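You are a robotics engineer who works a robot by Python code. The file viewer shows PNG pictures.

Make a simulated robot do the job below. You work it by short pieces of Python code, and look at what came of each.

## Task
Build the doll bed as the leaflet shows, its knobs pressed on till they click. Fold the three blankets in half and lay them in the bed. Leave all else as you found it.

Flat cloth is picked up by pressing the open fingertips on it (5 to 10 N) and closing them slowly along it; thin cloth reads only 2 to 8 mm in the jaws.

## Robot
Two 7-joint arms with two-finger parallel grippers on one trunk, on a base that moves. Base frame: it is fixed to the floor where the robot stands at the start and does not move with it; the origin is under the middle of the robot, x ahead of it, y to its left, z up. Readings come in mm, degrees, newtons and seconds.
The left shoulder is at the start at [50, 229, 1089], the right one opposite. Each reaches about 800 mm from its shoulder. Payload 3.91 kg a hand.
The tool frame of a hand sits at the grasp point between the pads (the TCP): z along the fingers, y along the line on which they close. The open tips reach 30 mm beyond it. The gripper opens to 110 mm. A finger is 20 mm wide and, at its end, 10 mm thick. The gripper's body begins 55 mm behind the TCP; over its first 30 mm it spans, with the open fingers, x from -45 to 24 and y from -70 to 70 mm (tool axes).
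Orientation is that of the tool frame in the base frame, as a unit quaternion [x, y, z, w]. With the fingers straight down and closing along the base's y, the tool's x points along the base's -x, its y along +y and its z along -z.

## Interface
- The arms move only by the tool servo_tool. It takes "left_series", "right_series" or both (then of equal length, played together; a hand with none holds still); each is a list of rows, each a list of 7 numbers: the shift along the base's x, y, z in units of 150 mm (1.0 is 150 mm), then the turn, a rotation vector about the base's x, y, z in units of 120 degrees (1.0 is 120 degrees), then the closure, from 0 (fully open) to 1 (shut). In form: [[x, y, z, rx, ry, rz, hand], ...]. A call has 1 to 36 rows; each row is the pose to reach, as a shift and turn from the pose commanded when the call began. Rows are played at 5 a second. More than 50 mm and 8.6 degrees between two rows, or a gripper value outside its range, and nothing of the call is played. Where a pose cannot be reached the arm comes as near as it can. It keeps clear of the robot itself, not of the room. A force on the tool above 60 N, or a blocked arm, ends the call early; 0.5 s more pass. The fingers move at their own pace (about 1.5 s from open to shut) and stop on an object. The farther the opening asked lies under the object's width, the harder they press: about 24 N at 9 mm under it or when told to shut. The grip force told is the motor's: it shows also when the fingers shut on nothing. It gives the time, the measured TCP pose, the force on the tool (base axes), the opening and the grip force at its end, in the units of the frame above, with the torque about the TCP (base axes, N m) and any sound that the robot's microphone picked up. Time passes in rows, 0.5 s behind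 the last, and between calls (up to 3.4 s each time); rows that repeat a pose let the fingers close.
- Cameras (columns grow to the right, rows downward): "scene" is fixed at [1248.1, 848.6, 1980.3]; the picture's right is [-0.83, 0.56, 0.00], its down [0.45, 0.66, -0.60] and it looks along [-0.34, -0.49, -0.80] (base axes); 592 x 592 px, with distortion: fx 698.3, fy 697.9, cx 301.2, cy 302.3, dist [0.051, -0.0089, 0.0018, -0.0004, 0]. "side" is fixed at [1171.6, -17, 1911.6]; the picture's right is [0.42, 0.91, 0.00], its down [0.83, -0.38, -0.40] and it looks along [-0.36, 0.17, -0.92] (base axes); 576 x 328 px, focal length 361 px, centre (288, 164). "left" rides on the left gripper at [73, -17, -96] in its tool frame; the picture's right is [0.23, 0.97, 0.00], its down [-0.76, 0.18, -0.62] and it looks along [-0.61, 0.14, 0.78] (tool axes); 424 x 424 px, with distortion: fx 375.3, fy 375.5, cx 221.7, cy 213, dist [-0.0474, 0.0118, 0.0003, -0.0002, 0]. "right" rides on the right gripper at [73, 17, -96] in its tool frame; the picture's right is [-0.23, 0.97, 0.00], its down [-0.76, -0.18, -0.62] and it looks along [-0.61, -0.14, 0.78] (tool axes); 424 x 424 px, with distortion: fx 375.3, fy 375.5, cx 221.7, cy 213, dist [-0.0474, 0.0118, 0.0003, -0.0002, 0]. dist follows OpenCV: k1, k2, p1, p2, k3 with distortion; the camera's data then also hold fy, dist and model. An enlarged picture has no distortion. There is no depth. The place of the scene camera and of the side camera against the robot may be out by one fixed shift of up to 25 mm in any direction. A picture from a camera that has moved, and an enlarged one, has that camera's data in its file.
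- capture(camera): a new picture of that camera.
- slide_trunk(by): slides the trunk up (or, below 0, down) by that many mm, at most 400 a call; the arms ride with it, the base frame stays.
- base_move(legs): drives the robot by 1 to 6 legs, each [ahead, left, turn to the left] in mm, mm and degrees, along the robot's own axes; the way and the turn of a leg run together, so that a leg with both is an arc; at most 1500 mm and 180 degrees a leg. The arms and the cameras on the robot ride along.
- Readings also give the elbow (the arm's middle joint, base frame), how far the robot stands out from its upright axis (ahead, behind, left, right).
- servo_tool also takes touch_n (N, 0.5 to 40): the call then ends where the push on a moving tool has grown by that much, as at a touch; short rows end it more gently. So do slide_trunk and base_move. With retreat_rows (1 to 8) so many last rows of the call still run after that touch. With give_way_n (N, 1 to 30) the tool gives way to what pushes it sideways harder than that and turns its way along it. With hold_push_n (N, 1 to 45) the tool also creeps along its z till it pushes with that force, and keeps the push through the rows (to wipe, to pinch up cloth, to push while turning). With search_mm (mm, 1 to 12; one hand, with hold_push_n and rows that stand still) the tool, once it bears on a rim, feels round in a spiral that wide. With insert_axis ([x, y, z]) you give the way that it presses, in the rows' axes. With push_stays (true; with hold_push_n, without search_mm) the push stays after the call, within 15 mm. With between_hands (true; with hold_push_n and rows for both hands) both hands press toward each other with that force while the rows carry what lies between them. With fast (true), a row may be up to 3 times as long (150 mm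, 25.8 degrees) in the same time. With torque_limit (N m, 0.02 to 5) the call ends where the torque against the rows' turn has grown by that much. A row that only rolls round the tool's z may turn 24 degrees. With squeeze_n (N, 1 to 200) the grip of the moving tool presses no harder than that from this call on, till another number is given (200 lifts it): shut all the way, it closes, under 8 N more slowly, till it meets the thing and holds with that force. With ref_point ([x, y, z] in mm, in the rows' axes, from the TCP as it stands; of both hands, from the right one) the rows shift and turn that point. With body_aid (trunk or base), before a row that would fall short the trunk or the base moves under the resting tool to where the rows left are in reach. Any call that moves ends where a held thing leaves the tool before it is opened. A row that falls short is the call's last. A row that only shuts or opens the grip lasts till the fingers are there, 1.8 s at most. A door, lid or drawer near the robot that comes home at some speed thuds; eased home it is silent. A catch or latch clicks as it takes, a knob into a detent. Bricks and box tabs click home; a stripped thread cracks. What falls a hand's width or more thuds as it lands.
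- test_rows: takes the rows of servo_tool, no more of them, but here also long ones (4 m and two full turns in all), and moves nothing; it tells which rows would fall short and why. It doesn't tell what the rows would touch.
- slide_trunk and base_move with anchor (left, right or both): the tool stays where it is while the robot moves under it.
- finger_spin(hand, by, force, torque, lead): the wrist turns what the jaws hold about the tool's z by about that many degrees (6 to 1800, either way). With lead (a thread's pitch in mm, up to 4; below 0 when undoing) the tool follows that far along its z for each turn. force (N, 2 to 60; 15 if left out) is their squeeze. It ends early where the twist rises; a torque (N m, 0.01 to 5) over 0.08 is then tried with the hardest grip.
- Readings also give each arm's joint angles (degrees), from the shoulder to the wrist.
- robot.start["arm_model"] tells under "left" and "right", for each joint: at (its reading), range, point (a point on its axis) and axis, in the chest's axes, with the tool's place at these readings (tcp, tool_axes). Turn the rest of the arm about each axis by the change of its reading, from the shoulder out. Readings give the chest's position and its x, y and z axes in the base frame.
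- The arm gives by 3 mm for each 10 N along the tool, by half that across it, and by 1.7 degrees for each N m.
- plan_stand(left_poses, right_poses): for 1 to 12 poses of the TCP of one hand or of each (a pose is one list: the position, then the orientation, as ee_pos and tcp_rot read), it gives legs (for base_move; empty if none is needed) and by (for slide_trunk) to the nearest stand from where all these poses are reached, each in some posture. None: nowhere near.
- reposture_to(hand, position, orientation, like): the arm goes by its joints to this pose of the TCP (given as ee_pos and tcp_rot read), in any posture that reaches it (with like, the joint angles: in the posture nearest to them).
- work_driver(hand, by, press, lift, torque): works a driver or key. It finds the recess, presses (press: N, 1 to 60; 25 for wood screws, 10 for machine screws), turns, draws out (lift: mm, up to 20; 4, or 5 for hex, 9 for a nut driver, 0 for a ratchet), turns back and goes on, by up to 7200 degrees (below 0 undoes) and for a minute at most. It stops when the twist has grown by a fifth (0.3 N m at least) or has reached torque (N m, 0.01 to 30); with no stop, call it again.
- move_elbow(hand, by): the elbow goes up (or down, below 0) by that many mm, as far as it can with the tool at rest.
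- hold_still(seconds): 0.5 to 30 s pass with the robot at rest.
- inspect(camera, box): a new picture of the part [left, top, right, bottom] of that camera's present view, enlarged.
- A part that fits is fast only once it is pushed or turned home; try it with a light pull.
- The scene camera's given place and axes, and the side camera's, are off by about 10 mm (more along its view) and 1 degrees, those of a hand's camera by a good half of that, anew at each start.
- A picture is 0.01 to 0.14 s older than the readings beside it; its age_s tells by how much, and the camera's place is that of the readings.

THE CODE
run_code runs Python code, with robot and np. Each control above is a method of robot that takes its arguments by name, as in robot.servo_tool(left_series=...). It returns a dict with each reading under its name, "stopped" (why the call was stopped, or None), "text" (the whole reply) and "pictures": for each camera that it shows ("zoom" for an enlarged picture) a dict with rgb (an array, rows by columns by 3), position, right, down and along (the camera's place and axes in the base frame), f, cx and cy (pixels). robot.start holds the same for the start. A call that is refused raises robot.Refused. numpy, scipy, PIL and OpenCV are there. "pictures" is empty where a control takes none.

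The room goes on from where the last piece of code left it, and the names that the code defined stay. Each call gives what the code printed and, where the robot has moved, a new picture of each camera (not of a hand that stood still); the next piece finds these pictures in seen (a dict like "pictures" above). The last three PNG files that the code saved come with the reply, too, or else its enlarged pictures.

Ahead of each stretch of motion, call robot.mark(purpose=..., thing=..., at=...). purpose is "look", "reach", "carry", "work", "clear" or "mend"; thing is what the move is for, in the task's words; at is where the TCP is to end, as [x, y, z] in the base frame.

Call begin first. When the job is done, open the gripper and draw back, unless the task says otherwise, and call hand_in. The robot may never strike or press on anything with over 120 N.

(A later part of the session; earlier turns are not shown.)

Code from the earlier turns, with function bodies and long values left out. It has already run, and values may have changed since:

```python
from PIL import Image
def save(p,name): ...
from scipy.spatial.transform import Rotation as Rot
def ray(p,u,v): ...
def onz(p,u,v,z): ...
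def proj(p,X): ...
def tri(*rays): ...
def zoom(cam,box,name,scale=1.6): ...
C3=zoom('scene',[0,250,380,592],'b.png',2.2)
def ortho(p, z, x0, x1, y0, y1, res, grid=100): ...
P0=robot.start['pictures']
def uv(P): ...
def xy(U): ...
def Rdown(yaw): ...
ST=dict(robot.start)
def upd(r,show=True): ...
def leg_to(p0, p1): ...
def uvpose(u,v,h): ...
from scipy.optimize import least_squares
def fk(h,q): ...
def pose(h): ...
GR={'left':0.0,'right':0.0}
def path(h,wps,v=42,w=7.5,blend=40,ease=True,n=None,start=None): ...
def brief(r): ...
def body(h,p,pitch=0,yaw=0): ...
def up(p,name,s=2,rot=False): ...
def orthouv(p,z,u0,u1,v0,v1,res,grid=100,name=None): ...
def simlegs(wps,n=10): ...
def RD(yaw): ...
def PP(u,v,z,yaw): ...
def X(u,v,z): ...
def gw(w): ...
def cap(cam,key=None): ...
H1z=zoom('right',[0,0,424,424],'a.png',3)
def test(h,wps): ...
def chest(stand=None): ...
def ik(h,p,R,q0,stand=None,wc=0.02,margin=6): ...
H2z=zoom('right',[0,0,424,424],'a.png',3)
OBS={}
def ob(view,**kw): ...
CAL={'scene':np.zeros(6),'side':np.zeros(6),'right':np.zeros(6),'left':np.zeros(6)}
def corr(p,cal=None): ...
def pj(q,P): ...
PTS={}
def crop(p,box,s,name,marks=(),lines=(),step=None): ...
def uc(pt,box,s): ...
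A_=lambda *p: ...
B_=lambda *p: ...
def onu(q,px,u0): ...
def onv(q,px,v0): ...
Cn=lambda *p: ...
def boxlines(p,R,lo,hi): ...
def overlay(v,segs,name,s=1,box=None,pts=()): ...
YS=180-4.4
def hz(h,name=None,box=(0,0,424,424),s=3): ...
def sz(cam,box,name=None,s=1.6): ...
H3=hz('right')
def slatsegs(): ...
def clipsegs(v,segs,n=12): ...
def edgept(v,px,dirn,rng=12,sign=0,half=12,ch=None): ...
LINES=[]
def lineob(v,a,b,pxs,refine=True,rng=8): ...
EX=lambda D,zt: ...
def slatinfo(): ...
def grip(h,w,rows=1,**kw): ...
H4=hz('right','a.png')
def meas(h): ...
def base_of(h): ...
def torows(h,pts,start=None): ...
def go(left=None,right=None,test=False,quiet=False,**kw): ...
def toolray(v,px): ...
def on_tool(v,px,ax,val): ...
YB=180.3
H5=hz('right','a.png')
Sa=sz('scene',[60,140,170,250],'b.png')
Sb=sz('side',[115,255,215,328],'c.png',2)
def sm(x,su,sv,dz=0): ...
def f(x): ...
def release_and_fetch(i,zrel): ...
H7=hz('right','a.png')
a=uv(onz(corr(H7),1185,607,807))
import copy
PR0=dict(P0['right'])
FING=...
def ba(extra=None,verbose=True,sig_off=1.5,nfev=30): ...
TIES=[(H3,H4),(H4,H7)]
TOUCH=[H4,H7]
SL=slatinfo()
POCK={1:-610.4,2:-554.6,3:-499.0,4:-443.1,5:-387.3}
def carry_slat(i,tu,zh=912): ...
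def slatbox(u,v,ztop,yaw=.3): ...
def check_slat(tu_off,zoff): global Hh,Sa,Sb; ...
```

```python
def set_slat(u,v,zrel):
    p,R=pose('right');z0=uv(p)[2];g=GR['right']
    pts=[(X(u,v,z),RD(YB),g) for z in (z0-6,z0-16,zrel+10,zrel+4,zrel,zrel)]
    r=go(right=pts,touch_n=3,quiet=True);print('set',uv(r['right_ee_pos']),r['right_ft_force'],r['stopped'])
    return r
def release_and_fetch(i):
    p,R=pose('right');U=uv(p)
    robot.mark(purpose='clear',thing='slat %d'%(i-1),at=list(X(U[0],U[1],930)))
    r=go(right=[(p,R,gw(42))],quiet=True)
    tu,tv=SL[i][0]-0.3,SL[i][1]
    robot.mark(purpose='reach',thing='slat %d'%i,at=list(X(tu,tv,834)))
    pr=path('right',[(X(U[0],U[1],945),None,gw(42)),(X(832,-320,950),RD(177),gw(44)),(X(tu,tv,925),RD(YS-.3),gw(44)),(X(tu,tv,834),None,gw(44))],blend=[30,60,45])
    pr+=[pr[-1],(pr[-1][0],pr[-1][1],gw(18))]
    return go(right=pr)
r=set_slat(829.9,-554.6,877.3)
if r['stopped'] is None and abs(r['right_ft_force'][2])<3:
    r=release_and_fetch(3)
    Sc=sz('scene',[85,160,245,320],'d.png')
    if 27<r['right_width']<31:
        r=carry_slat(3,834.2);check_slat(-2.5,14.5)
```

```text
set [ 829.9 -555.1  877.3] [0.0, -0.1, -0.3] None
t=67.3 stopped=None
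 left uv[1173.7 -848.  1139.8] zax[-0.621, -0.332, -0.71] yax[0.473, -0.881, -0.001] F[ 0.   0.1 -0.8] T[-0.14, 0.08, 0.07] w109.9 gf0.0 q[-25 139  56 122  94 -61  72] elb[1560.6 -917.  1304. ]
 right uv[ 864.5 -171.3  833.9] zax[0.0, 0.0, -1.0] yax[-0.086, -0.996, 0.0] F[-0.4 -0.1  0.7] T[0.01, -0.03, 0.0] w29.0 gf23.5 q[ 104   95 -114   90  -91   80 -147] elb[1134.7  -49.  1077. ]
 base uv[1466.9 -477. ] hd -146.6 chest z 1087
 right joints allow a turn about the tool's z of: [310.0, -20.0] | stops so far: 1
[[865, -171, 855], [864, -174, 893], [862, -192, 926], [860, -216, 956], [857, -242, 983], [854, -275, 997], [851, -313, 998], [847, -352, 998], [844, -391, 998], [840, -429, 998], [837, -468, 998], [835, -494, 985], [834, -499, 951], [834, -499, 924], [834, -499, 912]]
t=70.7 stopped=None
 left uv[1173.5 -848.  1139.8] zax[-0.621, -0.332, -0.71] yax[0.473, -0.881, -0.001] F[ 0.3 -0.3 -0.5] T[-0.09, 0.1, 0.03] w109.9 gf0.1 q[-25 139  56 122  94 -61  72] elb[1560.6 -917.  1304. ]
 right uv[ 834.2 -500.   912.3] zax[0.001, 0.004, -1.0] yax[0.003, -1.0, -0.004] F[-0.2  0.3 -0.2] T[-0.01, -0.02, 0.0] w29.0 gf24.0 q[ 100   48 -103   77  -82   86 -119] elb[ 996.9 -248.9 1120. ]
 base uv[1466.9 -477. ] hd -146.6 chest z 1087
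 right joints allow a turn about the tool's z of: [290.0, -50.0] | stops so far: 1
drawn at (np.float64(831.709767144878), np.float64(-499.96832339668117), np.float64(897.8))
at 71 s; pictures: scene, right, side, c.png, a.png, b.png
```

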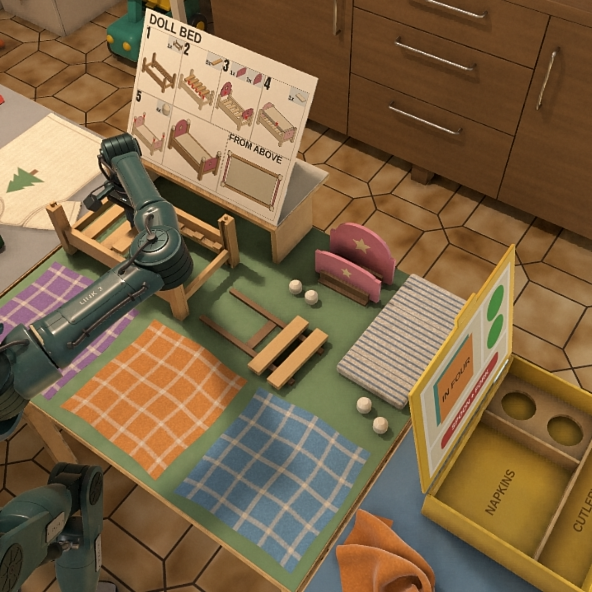

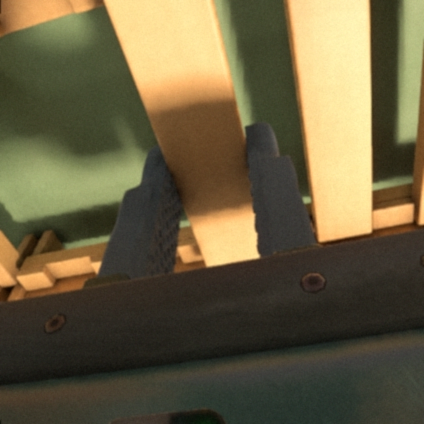

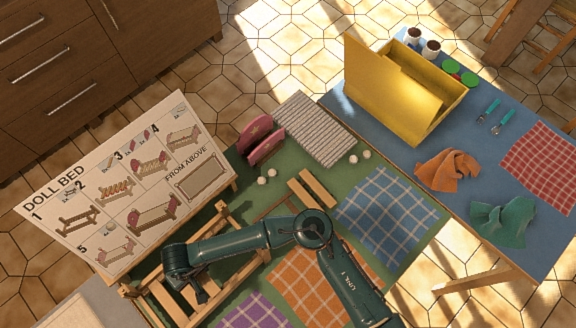

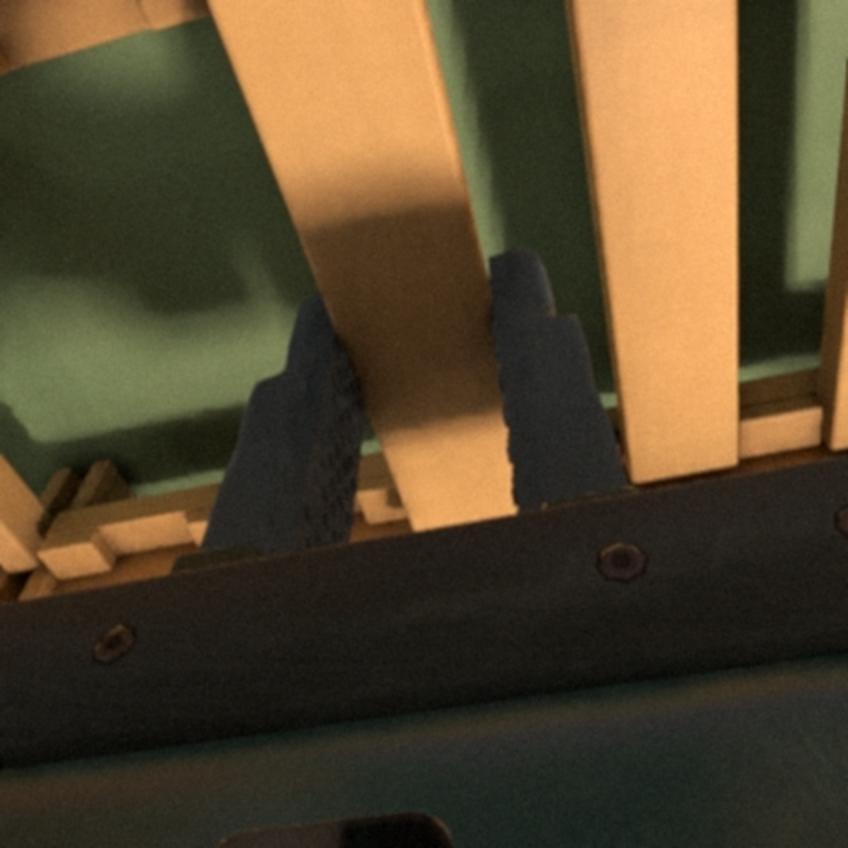

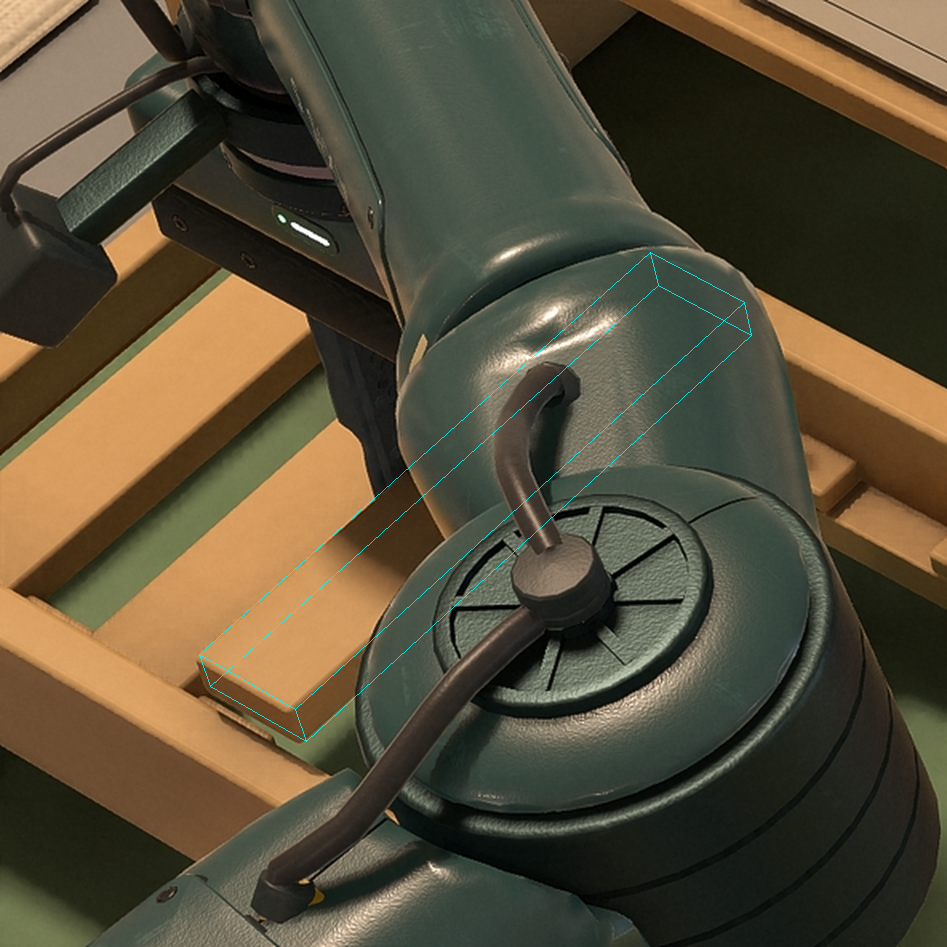

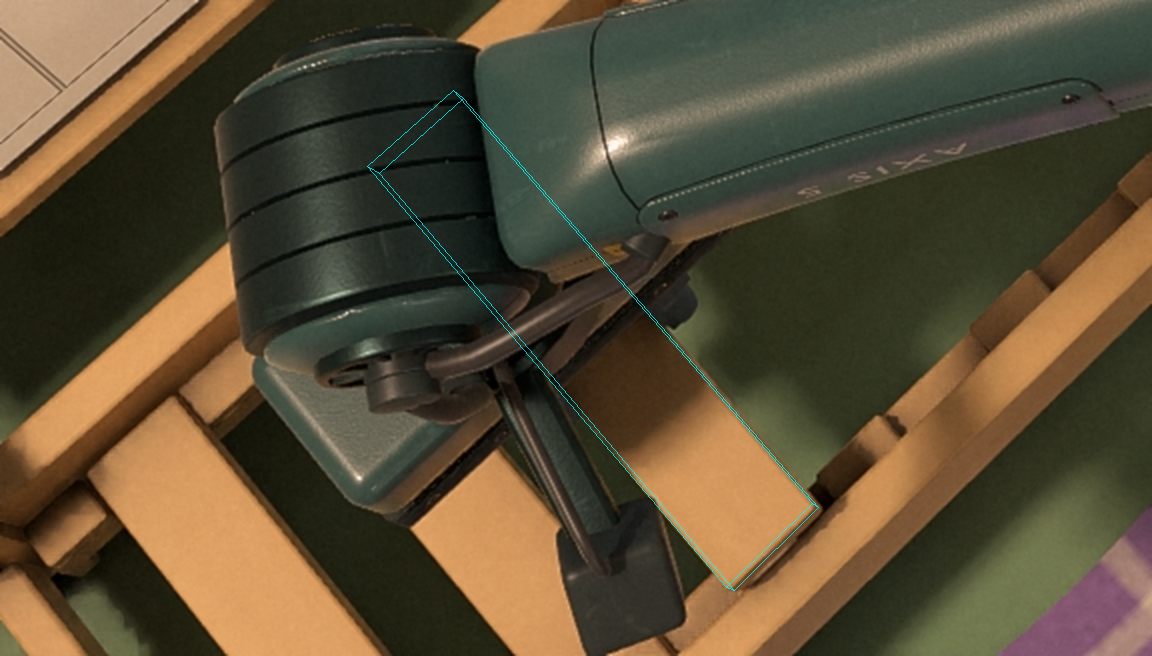

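```python
r=set_slat(833.4,-499.1,879.7)
if r['stopped'] is None and abs(r['right_ft_force'][2])<3:
    r=release_and_fetch(4)
    Sc=sz('scene',[85,160,245,320],'d.png')
    if 27<r['right_width']<31:
        r=carry_slat(4,833.4);check_slat(-1.7,14.5);Image.fromarray(Sc['rgb']).save('d.png')
```

```text
set [ 833.6 -498.6  879.7] [0.3, -0.9, 0.1] None
t=77.0 stopped=None
 left uv[1173.7 -848.  1139.8] zax[-0.621, -0.332, -0.71] yax[0.473, -0.881, -0.001] F[ 0.1  0.2 -0.6] T[-0.14, 0.06, 0.07] w109.9 gf0.0 q[-25 139  56 121  94 -61  71] elb[1560.5 -917.2 1301.9]
 right uv[ 868.3 -122.4  834. ] zax[0.002, 0.002, -1.0] yax[-0.086, -0.996, -0.002] F[ 0.1 -0.1  0.2] T[0.02, 0.01, 0.0] w29.0 gf23.9 q[ 100   99 -109   86  -91   81 -155] elb[1152.1  -38.2 1074.1]
 base uv[1466.9 -477. ] hd -146.6 chest z 1086
 right joints allow a turn about the tool's z of: [320.0, -10.0] | stops so far: 1
[[868, -122, 856], [868, -127, 894], [866, -152, 923], [864, -184, 947], [862, -216, 972], [860, -250, 991], [855, -288, 998], [849, -328, 998], [844, -368, 998], [838, -408, 998], [834, -437, 987], [833, -443, 952], [833, -443, 924], [833, -443, 912]]
t=80.2 stopped=None
 left uv[1173.6 -848.  1139.8] zax[-0.621, -0.332, -0.71] yax[0.473, -0.881, -0.001] F[-0.2  0.1 -0.4] T[-0.1, 0.04, 0.06] w109.9 gf0.1 q[-25 139  56 122  94 -61  71] elb[1560.6 -917.  1303.1]
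 right uv[ 834.1 -443.5  912.1] zax[-0.004, -0.001, -1.0] yax[0.005, -1.0, 0.001] F[ 0.1  0.2 -0.1] T[-0.02, -0.01, 0.01] w29.0 gf24.6 q[ 100   58 -102   83  -84   87 -122] elb[1010.9 -199.7 1114.9]
 base uv[1466.9 -477. ] hd -146.6 chest z 1087
 right joints allow a turn about the tool's z of: [290.0, -50.0] | stops so far: 1
drawn at (np.float64(832.4067978978918), np.float64(-443.52942371451), np.float64(897.6))
at 80 s; pictures: scene, right, side, a.png, b.png, d.png
```

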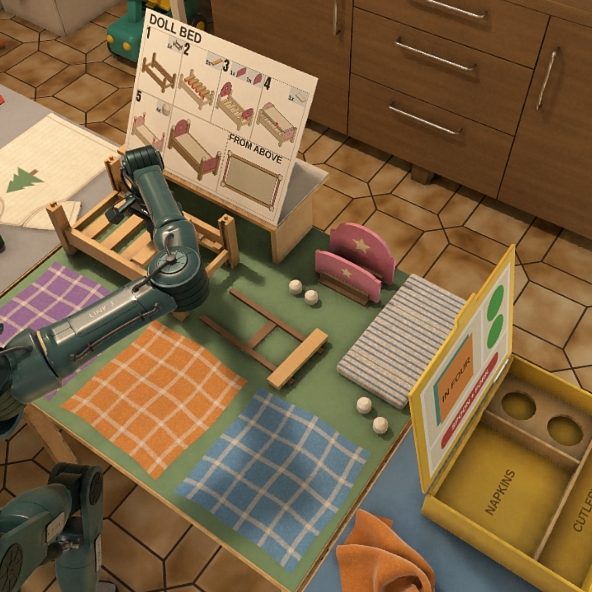

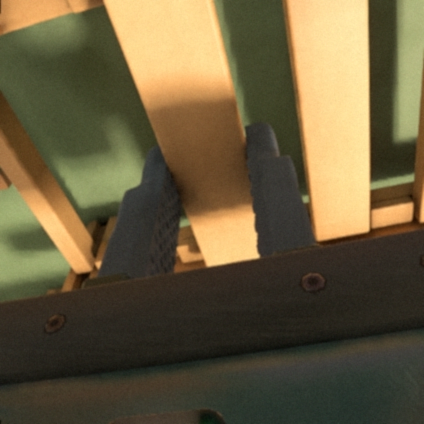

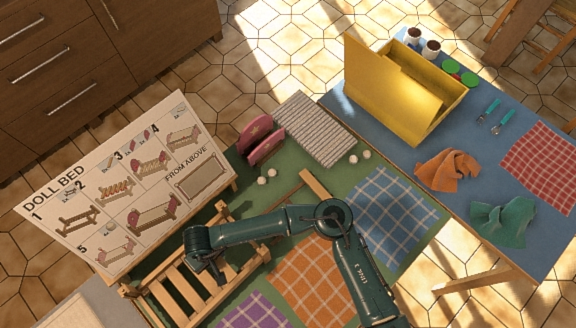

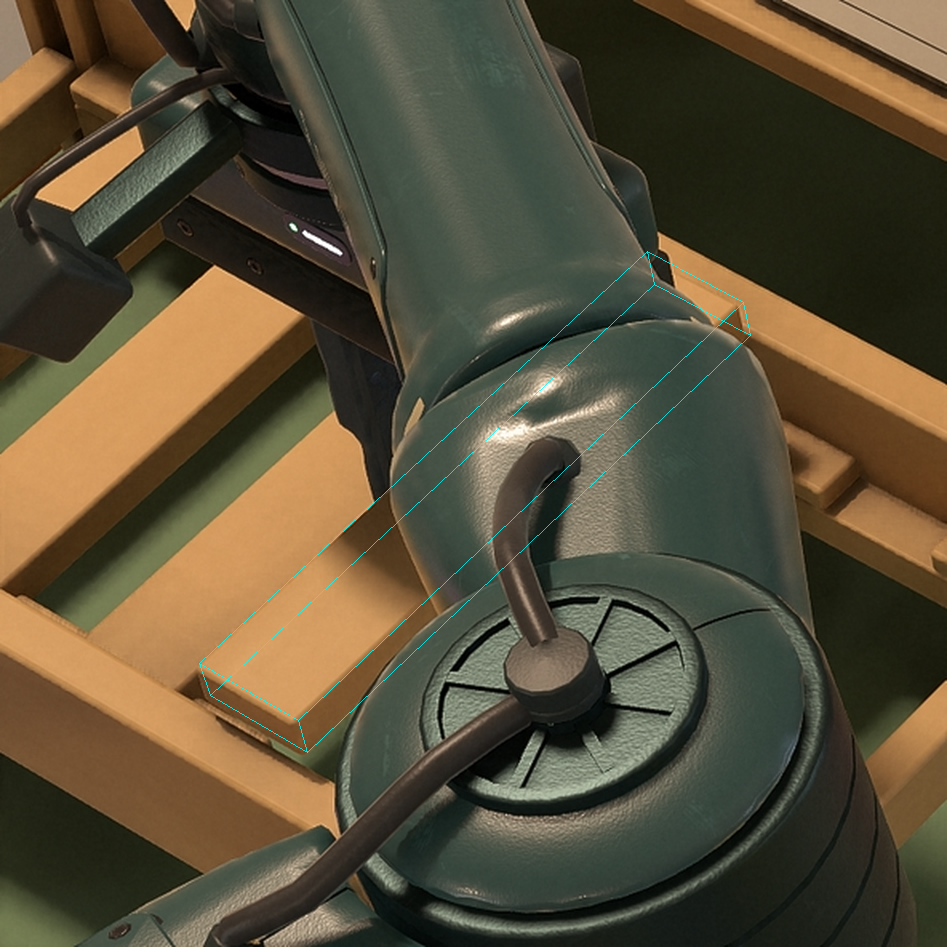

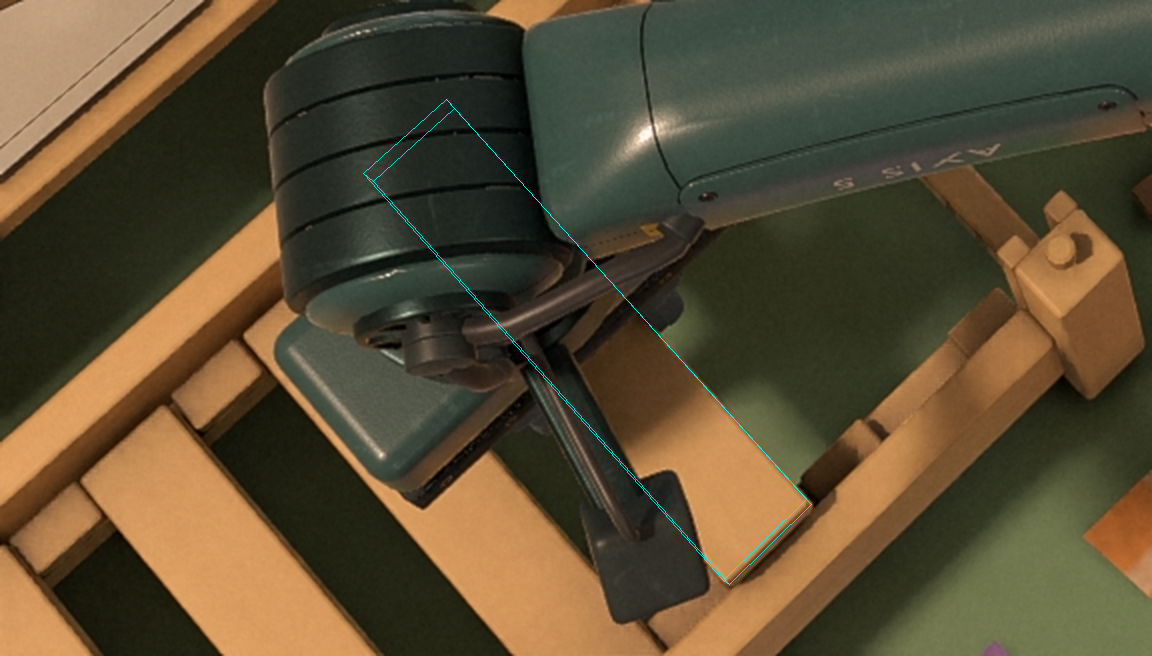

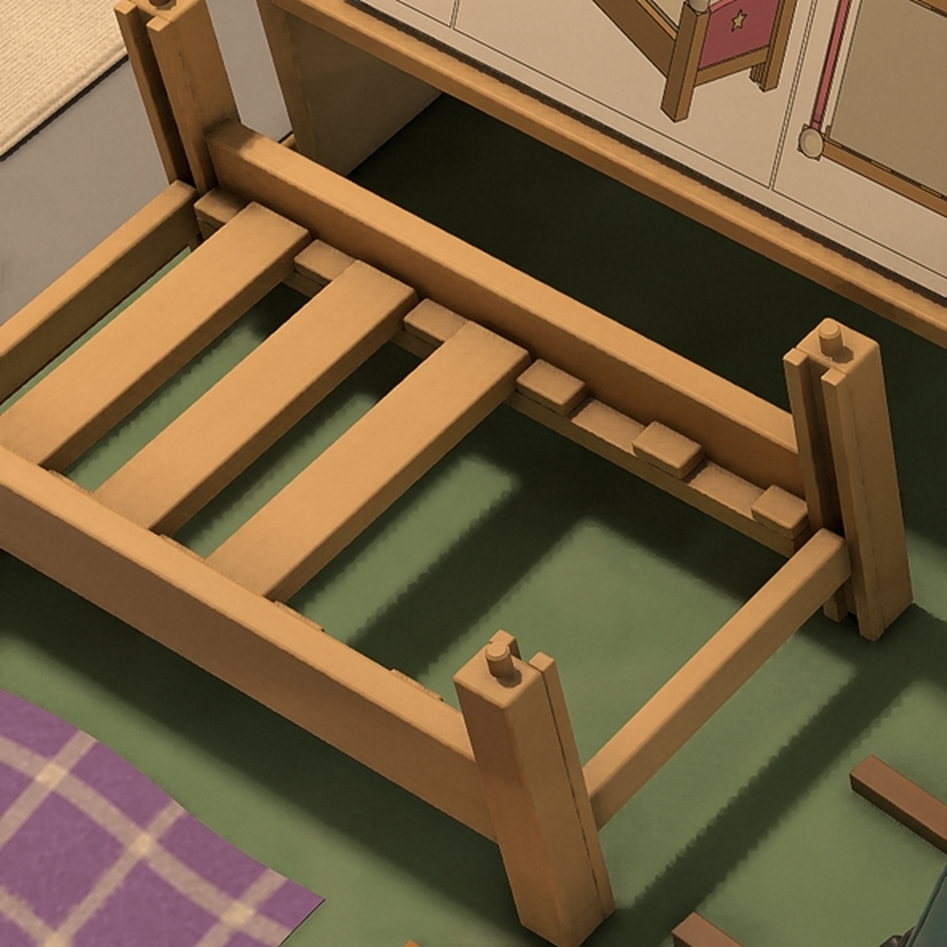

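```python
r=set_slat(832.7,-443.2,879.8)
if r['stopped'] is None and abs(r['right_ft_force'][2])<3:
    t=test('right',[(X(832,-443,945),RD(180)),(X(832,-320,950),RD(177)),(X(872.6,-72,925),RD(175.3)),(X(872.6,-72,834),RD(175.3))])
    if 'every row' in t['text']:
        r=release_and_fetch(5)
        Sc=sz('scene',[85,160,245,320])
        ZA=sz('scene',[60,140,160,240]);ZB=sz('scene',[25,180,125,280]);ZC=sz('scene',[160,200,260,300]);ZD=sz('scene',[130,240,230,340])
        YA=sz('side',[110,260,206,328],None,2);YC=sz('side',[195,190,291,260],None,2)
        H8=hz('right')
        if 27<r['right_width']<31:
            r=carry_slat(5,832.5);check_slat(-1.0,14.5);Image.fromarray(Sc['rgb']).save('d.png')
```

```text
set [ 832.  -443.3  879.8] [-0.3, -0.2, -0.1] None
every row is in reach
t=86.8 stopped=None
 left uv[1173.7 -848.  1139.8] zax[-0.621, -0.332, -0.71] yax[0.473, -0.881, -0.001] F[-0.  -0.1 -0.5] T[-0.1, 0.07, 0.05] w109.9 gf0.2 q[-25 139  56 122  94 -61  71] elb[1560.6 -917.  1303.1]
 right uv[873.2 -72.  833.8] zax[-0.005, -0.003, -1.0] yax[-0.078, -0.997, 0.003] F[-0.3 -0.1  0.4] T[0.0, 0.01, 0.01] w29.0 gf24.1 q[ 104  102 -111   80  -91   82 -164] elb[1168.9  -30.9 1068. ]
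 base uv[1466.9 -477. ] hd -146.6 chest z 1086
 right joints allow a turn about the tool's z of: [330.0, 0.0] | stops so far: 1
[[873, -72, 856], [873, -77, 892], [872, -102, 917], [870, -137, 936], [869, -172, 955], [867, -206, 974], [865, -242, 990], [858, -279, 998], [849, -317, 998], [840, -355, 998], [834, -382, 985], [832, -387, 952], [832, -387, 924], [832, -387, 912]]
t=90.0 stopped=None
 left uv[1173.6 -848.  1139.8] zax[-0.621, -0.332, -0.71] yax[0.473, -0.881, -0.001] F[-0.1  0.  -0.3] T[-0.1, 0.04, 0.07] w109.9 gf0.0 q[-25 139  56 122  94 -61  71] elb[1560.6 -917.  1303.1]
 right uv[ 832.3 -387.6  912.2] zax[0.0, 0.0, -1.0] yax[0.003, -1.0, 0.0] F[ 0.1 -0.1  0.1] T[0.02, 0.02, 0.0] w29.0 gf24.1 q[  98   66  -98   86  -87   90 -127] elb[1029.2 -160.7 1103.1]
 base uv[1466.9 -477. ] hd -146.6 chest z 1086
 right joints allow a turn about the tool's z of: [300.0, -40.0] | stops so far: 1
drawn at (np.float64(831.3120368241473), np.float64(-387.6453577145475), np.float64(897.7))
at 90 s; pictures: scene, right, side, a.png, b.png, d.png
```

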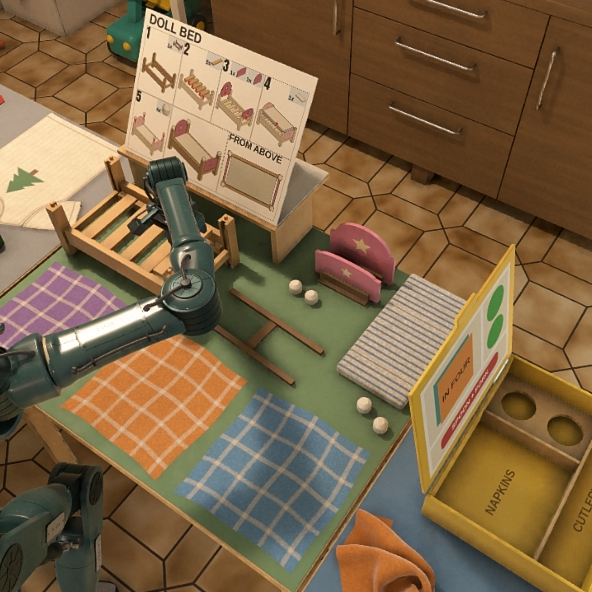

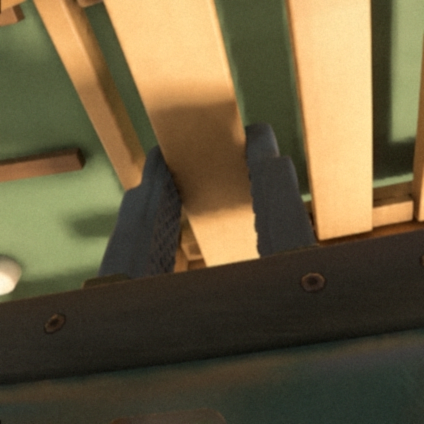

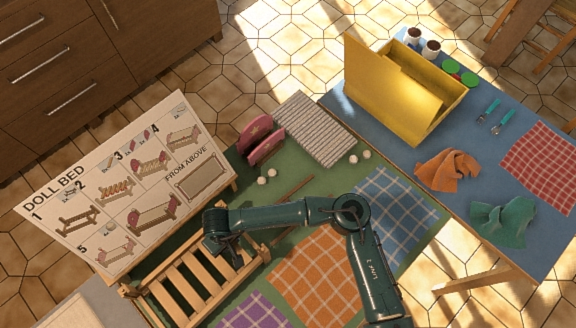

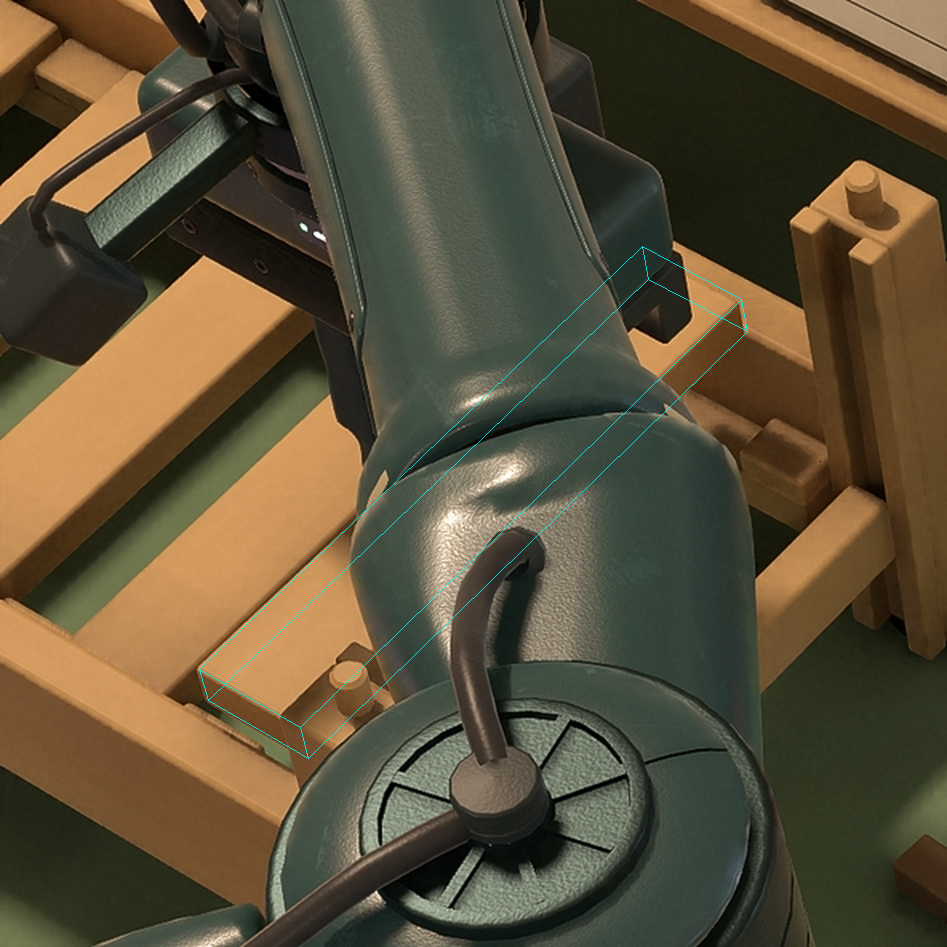

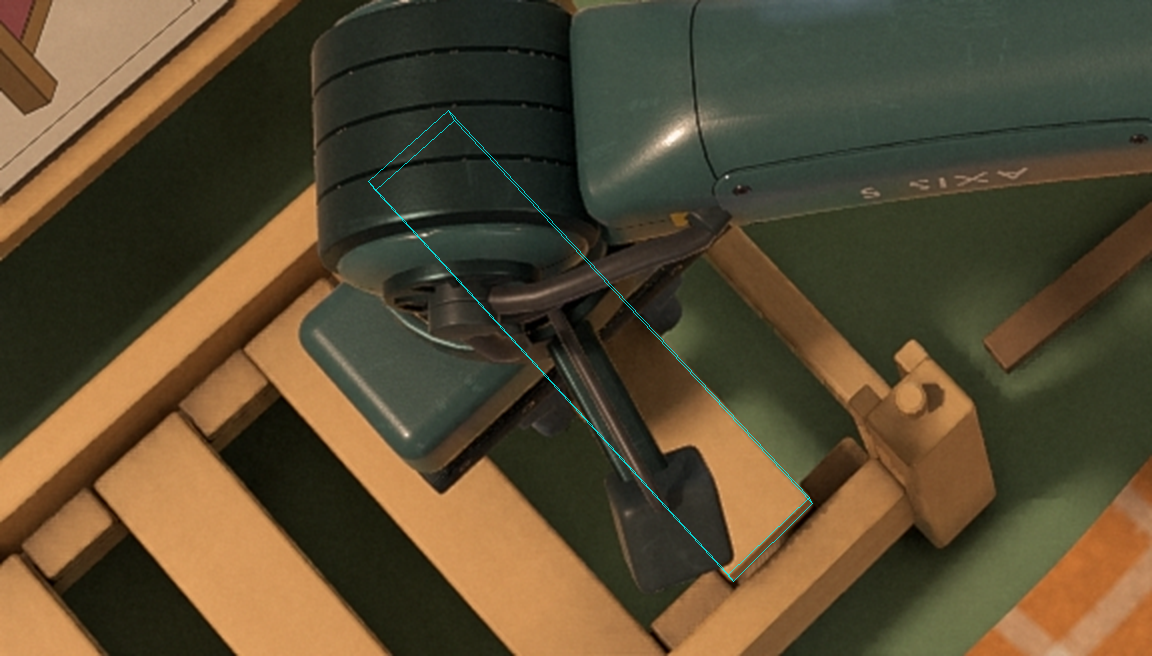

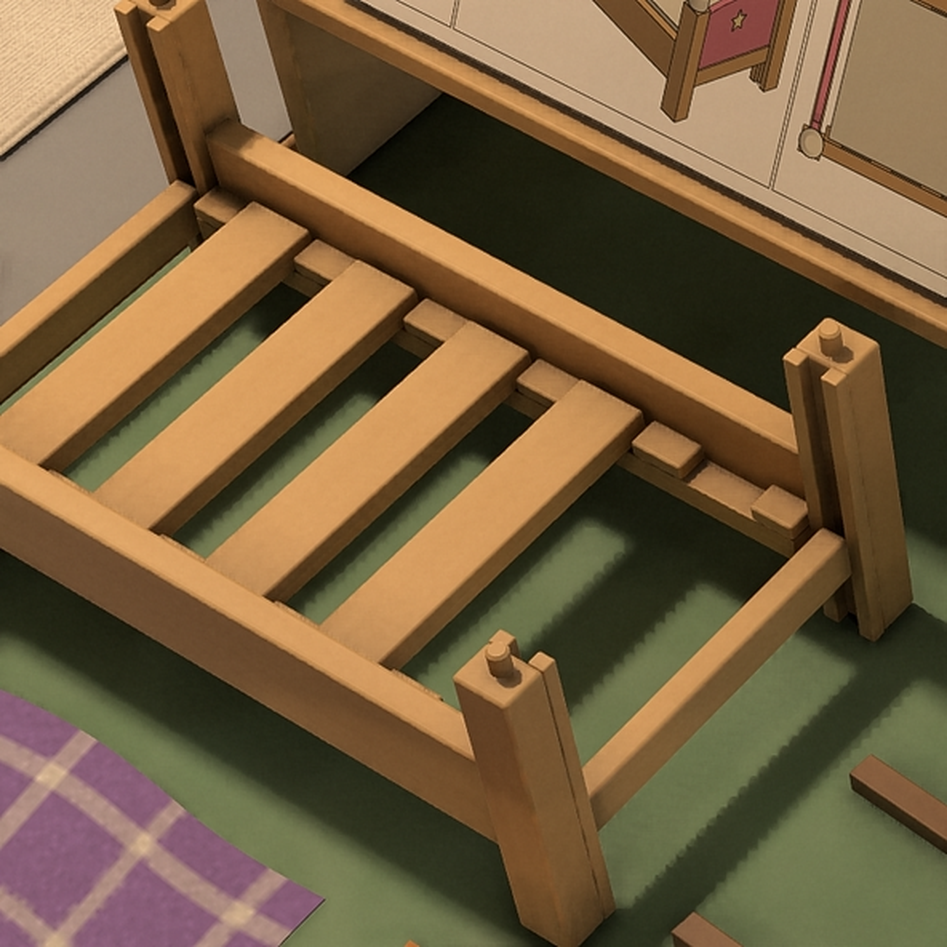

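```python
r=set_slat(832.3,-387.4,879.7)
if r['stopped'] is None and abs(r['right_ft_force'][2])<3:
    robot.mark(purpose='clear',thing='slat 5',at=list(X(832,-387,1000)))
    p,R=pose('right');r=go(right=[(p,R,gw(42))],quiet=True)
BS=sz('scene',[302,212,402,312],'a.png',2);BY=sz('side',[222,105,318,175],'b.png',2.4)
Image.fromarray(ZC['rgb']).save('c.png')
```

```text
set [ 832.5 -387.2  879.8] [-0.1, 0.3, 0.0] None
at 92 s; pictures: scene, right, side, a.png, b.png, c.png
```

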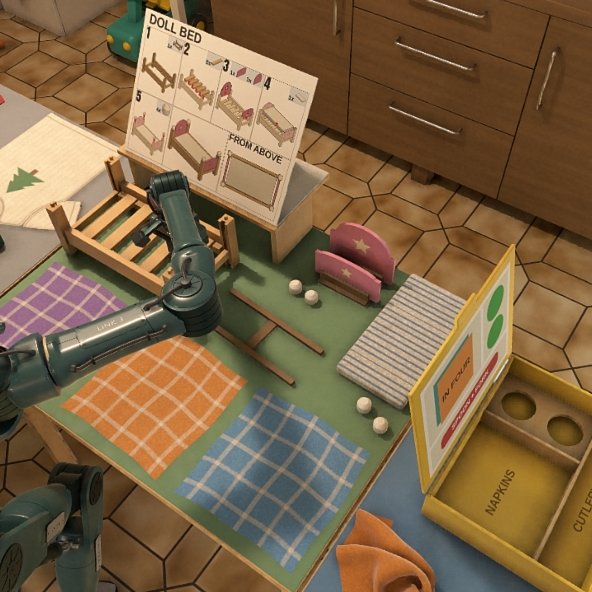

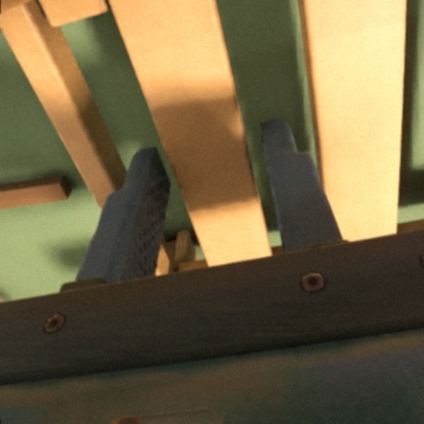

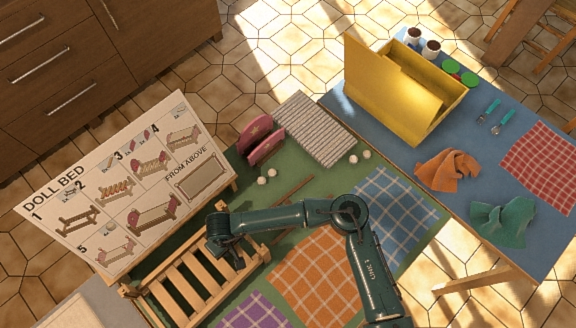

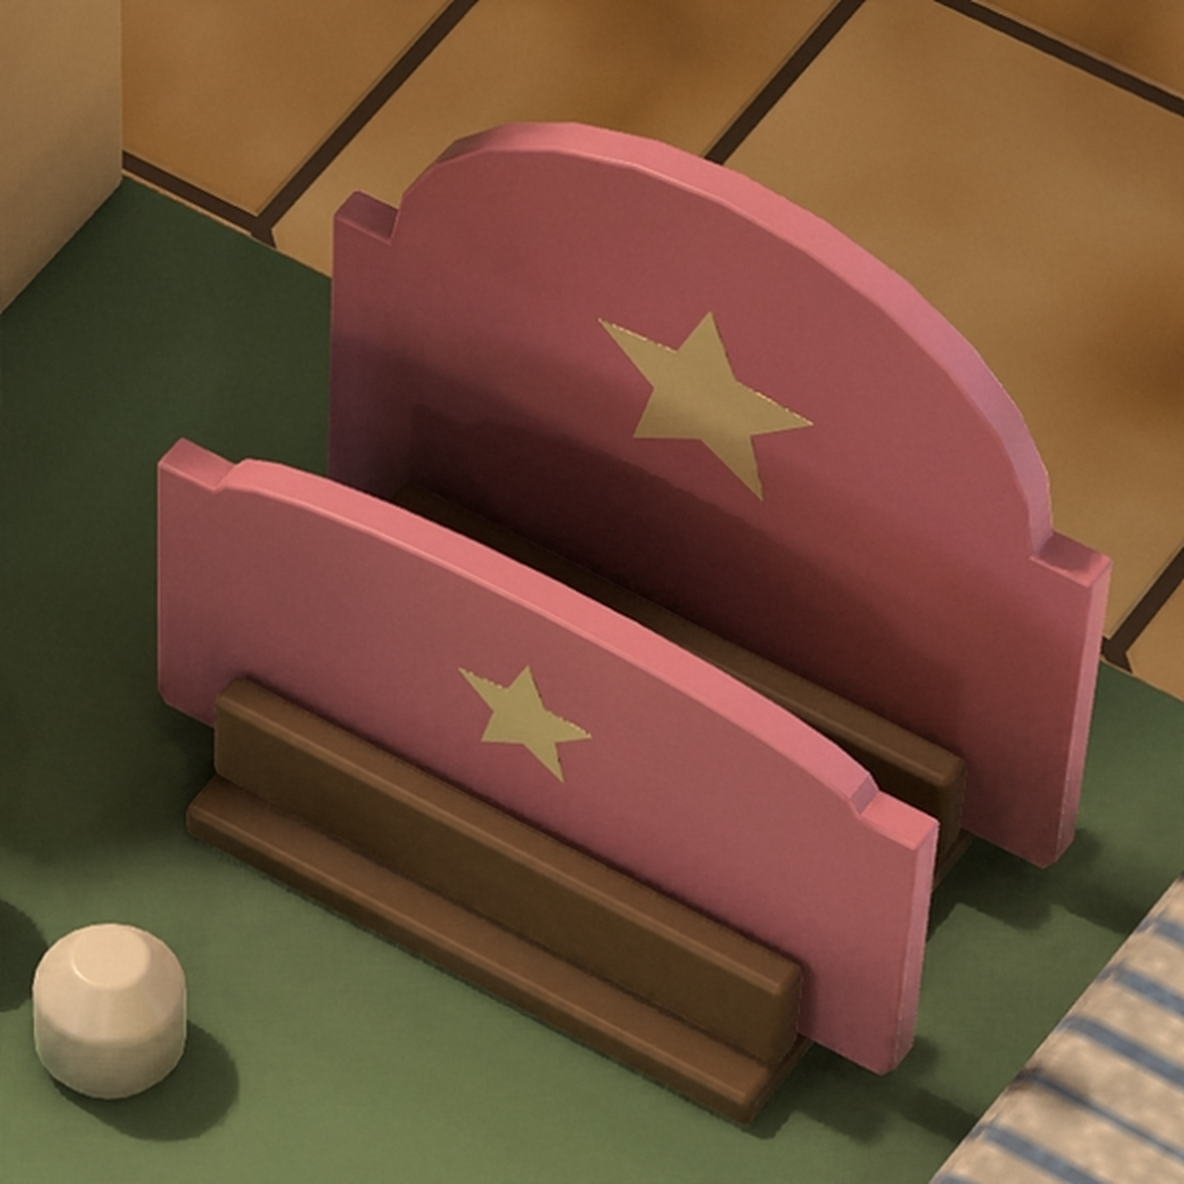

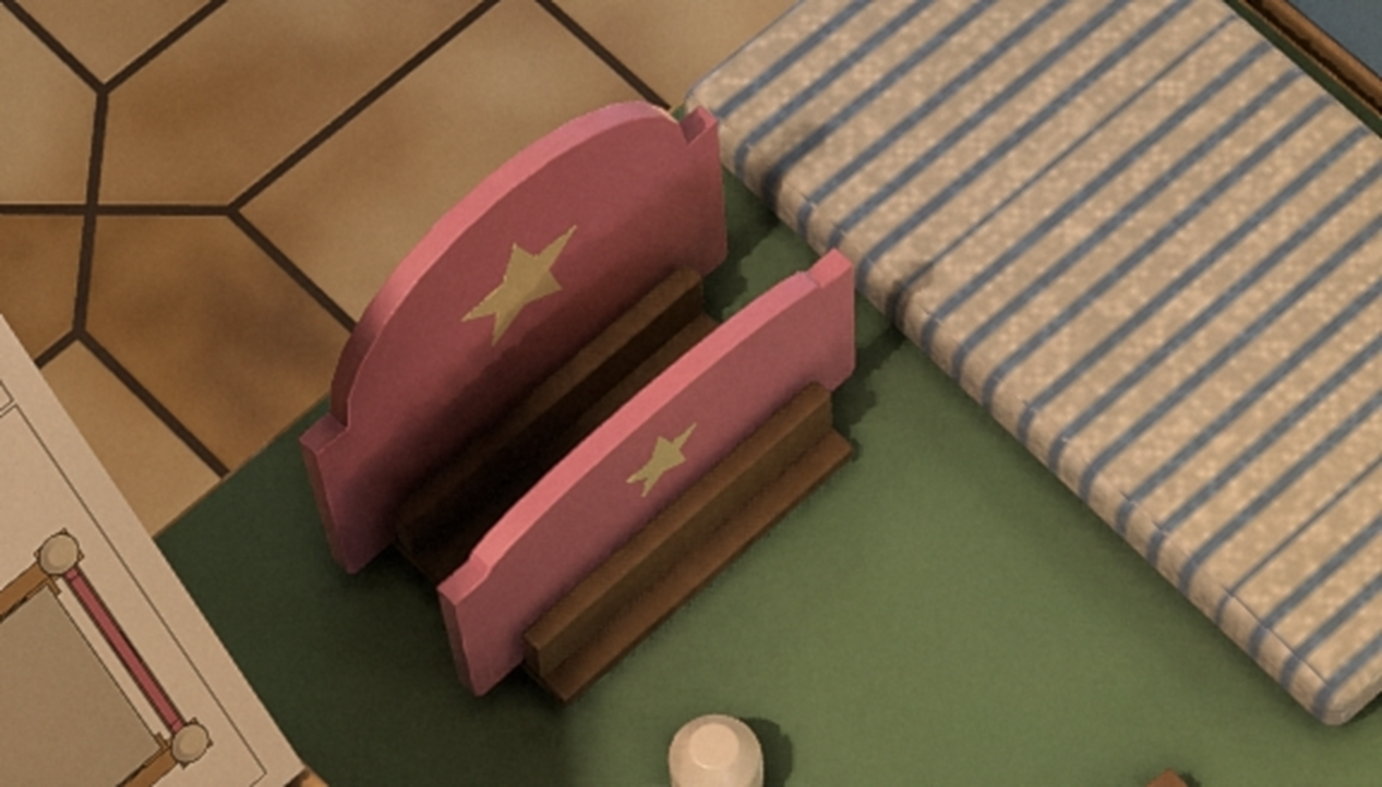

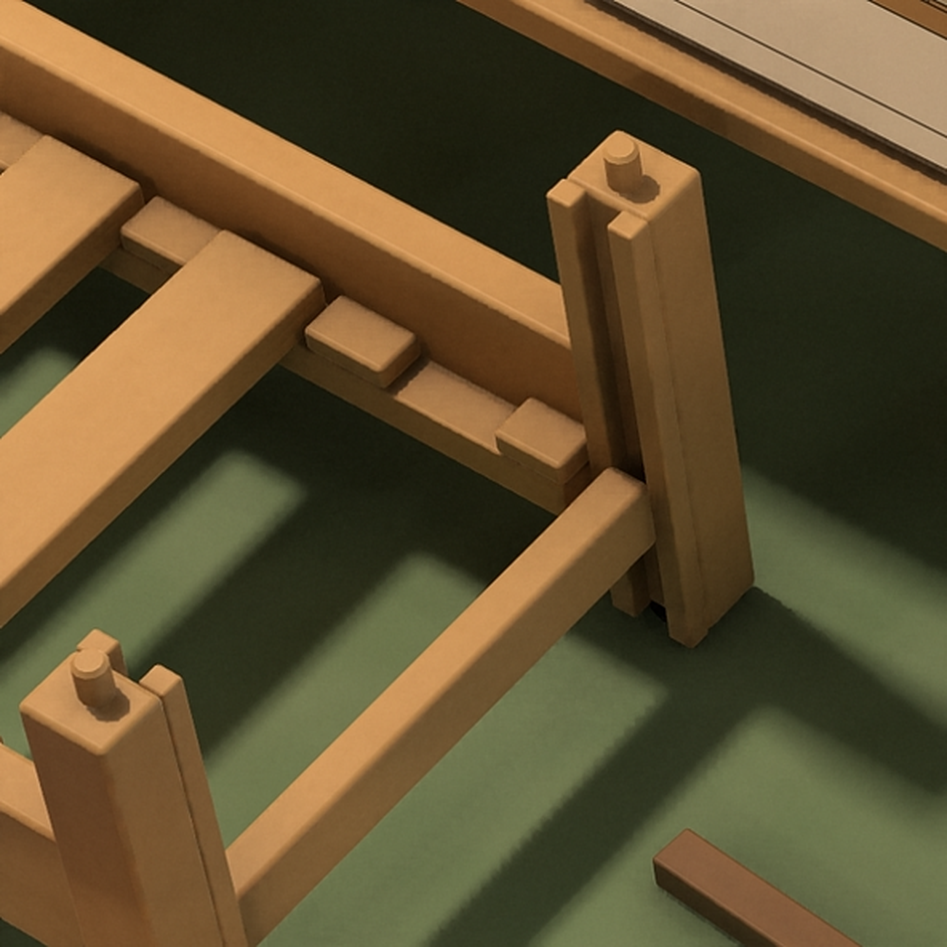

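```python
qs=corr(BS);qy=corr(BY)
BP={}
for n,a,b in [('Hstar top',(711,311),(515,243)),('Hstar R',(813,423),(577,226)),('Hstar L',(598,319),(462,320)),('Hstar br',(763,500),(561,290)),('Hstar bl',(634,437),(494,344)),
 ('H sh L f',(333,215),(316,449)),('H sh L b',(355,190),(301,439)),('H sh R f',(1090,587),(719,121)),('H sh R b',(1112,559),(703,105)),('H bot R f',(1054,868),(727,257)),
 ('Fstar top',(528,665),(660,435)),('Fstar R',(592,735),(696,423)),('Fstar L',(458,668),(626,481)),('F sh L f',(159,461),(455,602)),('F sh L b',(181,437),(439,589)),('F sh R f',(917,850),(854,264)),('F sh R b',(939,821),(836,249)),('F bot R f',(891,1075),(855,371)),('F bot L f',(159,697),(480,697)),
 ('rack top L',(215,707),(538,648)),('rack top R',(783,990),(830,394))]:
    P,e=tri(ray(qs,*a),ray(qy,*b));BP[n]=uv(P);print(n,uv(P),e)
qc=corr(ZC)
zp=uv(PTS['pC'])[2]
print('peg top',uv(onz(qc,622,151,zp)),uv(onz(qc,91,664,zp)))
for z in (939,941):
    print(z,[uv(onz(qc,*a,z))[:2] for a in [(617,129),(699,171),(651,221),(569,177),(546,193),(566,207),(584,192),(607,227),(627,240),(625,209)]])
    print('   D',[uv(onz(qc,*a,z))[:2] for a in [(19,706),(101,753),(186,680),(158,662),(140,682),(96,628),(119,641)]])
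print('foot',uv(onz(qc,755,587,801)),uv(onz(qc,692,649,801)))
c3=corr(C3);print('front edge',uv(onz(c3,1003,1246,801)),uv(onz(c3,2,522,801)))
print('leg',uv(onz(c3,281,920,0)),uv(onz(c3,314,888,0)))
```

```text
Hstar top [611.2 -94.8 910.5] [0.0, 0.0]
Hstar R [611.5 -73.2 895.1] [0.3, 0.3]
Hstar L [ 611.4 -117.   894.8] [0.0, 0.0]
Hstar br [611.3 -81.7 868.9] [0.4, 0.4]
Hstar bl [ 611.7 -108.   869.6] [0.0, 0.0]
H sh L f [ 611.3 -172.   888.6] [0.7, 0.7]
H sh L b [ 604.8 -172.4  888.1] [0.3, 0.3]
H sh R f [610.9 -17.3 887.9] [0.3, 0.3]
H sh R b [604.  -17.2 888.6] [0.4, 0.4]
H bot R f [610.2 -17.2 808.9] [0.7, 0.7]
Fstar top [667.3 -94.5 871.1] [0.1, 0.1]
Fstar R [667.3 -81.  860.9] [0.2, 0.2]
Fstar L [ 667.3 -108.4  861. ] [0.2, 0.2]
F sh L f [ 667.  -172.   874.3] [0.1, 0.1]
F sh L b [ 660.3 -172.3  873.8] [0.3, 0.3]
F sh R f [666.6 -16.9 873.7] [0.3, 0.3]
F sh R b [659.3 -17.1 873.7] [0.4, 0.4]
F bot R f [666.6 -17.  809.5] [0.6, 0.6]
F bot L f [ 668.1 -171.4  810.1] [0.2, 0.2]
rack top L [ 675.8 -153.4  828. ] [0.4, 0.4]
rack top R [675.  -35.4 829.8] [0.5, 0.5]
peg top [ 745.1 -339.   948.4] [ 917.1 -338.5  948.4]
939 [array([ 734.1, -350.5]), array([ 733.9, -328. ]), array([ 751.3, -327.3]), array([ 751.1, -350.1]), array([ 757.6, -351.2]), array([ 758.3, -345.1]), array([ 752.7, -344.6]), array([ 758. , -334.1]), array([ 758.5, -328.1]), array([ 751.7, -334.2])]
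   D [array([ 928.7, -349.7]), array([ 928.5, -327.8]), array([ 904.4, -326.1]), array([ 904., -334.]), array([ 910.1, -333.5]), array([ 904.4, -350.5]), array([ 904.3, -344.3])]
941 [array([ 735.5, -349.1]), array([ 735.3, -326.6]), array([ 752.6, -326. ]), array([ 752.4, -348.7]), array([ 758.9, -349.9]), array([ 759.7, -343.7]), array([ 754.1, -343.3]), array([ 759.3, -332.7]), array([ 759.9, -326.8]), array([ 753. , -332.8])]
   D [array([ 929.8, -348.3]), array([ 929.6, -326.5]), array([ 905.5, -324.8]), array([ 905.1, -332.6]), array([ 911.2, -332.2]), array([ 905.4, -349.1]), array([ 905.4, -342.9])]
foot [ 734.5 -327.1  801. ] [ 757.4 -327.6  801. ]
front edge [1227.6  167.3  801. ] [1231.5 -526.4  801. ]
leg [1204.  -629.2    0. ] [1167.5 -626.5    0. ]
at 92 s; pictures: none, as the robot has not moved
```

```python
def stand_for(h,ps):
    r=robot.plan_stand(**{h+'_poses':ps}) if isinstance(h,str) else robot.plan_stand(left_poses=ps[0],right_poses=ps[1])
    p=np.array(ST['robot x, y, heading'],float)
    if r.get('legs') is None: return None
    for lg in r['legs']:
        th=lg[2];a=np.radians(p[2]+th/2);k=np.sinc(np.radians(th)/2/np.pi)
        p=p+[k*(np.cos(a)*lg[0]-np.sin(a)*lg[1]),k*(np.sin(a)*lg[0]+np.cos(a)*lg[1]),th]
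    return uv([p[0],p[1],0])[:2].round().tolist(),round(p[2]-20),r['by']
for uu in (608,620,635,650,663):
    print(uu,stand_for('right',[PP(uu,-95,925,90)]),stand_for('right',[PP(uu,-95,925,-90)]))
for st in [(1430,-160,-102,1115),(1430,-170,-112,1115),(1430,-200,-120,1115),(1420,-170,-112,1115)]:
    for q0 in (np.array([120,70,-115,30,-70,80,-80.]),):
        print(st,[ (lambda a:(a[0].round().astype(int).tolist(),round(a[1],1)))(ik('right',X(607.7,-94.6,z),RD(90),q0,st)) for z in (925,965)])
```

```text
608 ([365.0, -305.0], -162, -100.0) ([365.0, -305.0], -162, -100.0)
620 ([365.0, -305.0], -162, -100.0) ([365.0, -305.0], -162, -100.0)
635 ([365.0, -305.0], -162, -100.0) ([365.0, -305.0], -162, -100.0)
650 ([344.0, -409.0], -162, -100.0) ([344.0, -409.0], -162, -100.0)
663 ([1447.0, -310.0], -117, 0.0) ([1447.0, -310.0], -117, 0.0)
(1430, -160, -102, 1115) [([59, 103, -81, 37, -69, 83, -79], np.float64(0.0)), ([44, 105, -67, 36, -65, 86, -80], np.float64(0.0))]
(1430, -170, -112, 1115) [([111, 89, -112, 36, -89, 90, -75], np.float64(0.0)), ([123, 88, -113, 35, -98, 97, -76], np.float64(0.0))]
(1430, -200, -120, 1115) [([103, 77, -113, 30, -79, 87, -79], np.float64(0.0)), ([111, 76, -114, 28, -85, 93, -79], np.float64(0.0))]
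(1420, -170, -112, 1115) [([91, 93, -91, 43, -90, 90, -72], np.float64(0.0)), ([91, 92, -80, 42, -98, 98, -72], np.float64(0.0))]
at 92 s; pictures: scene, side
```

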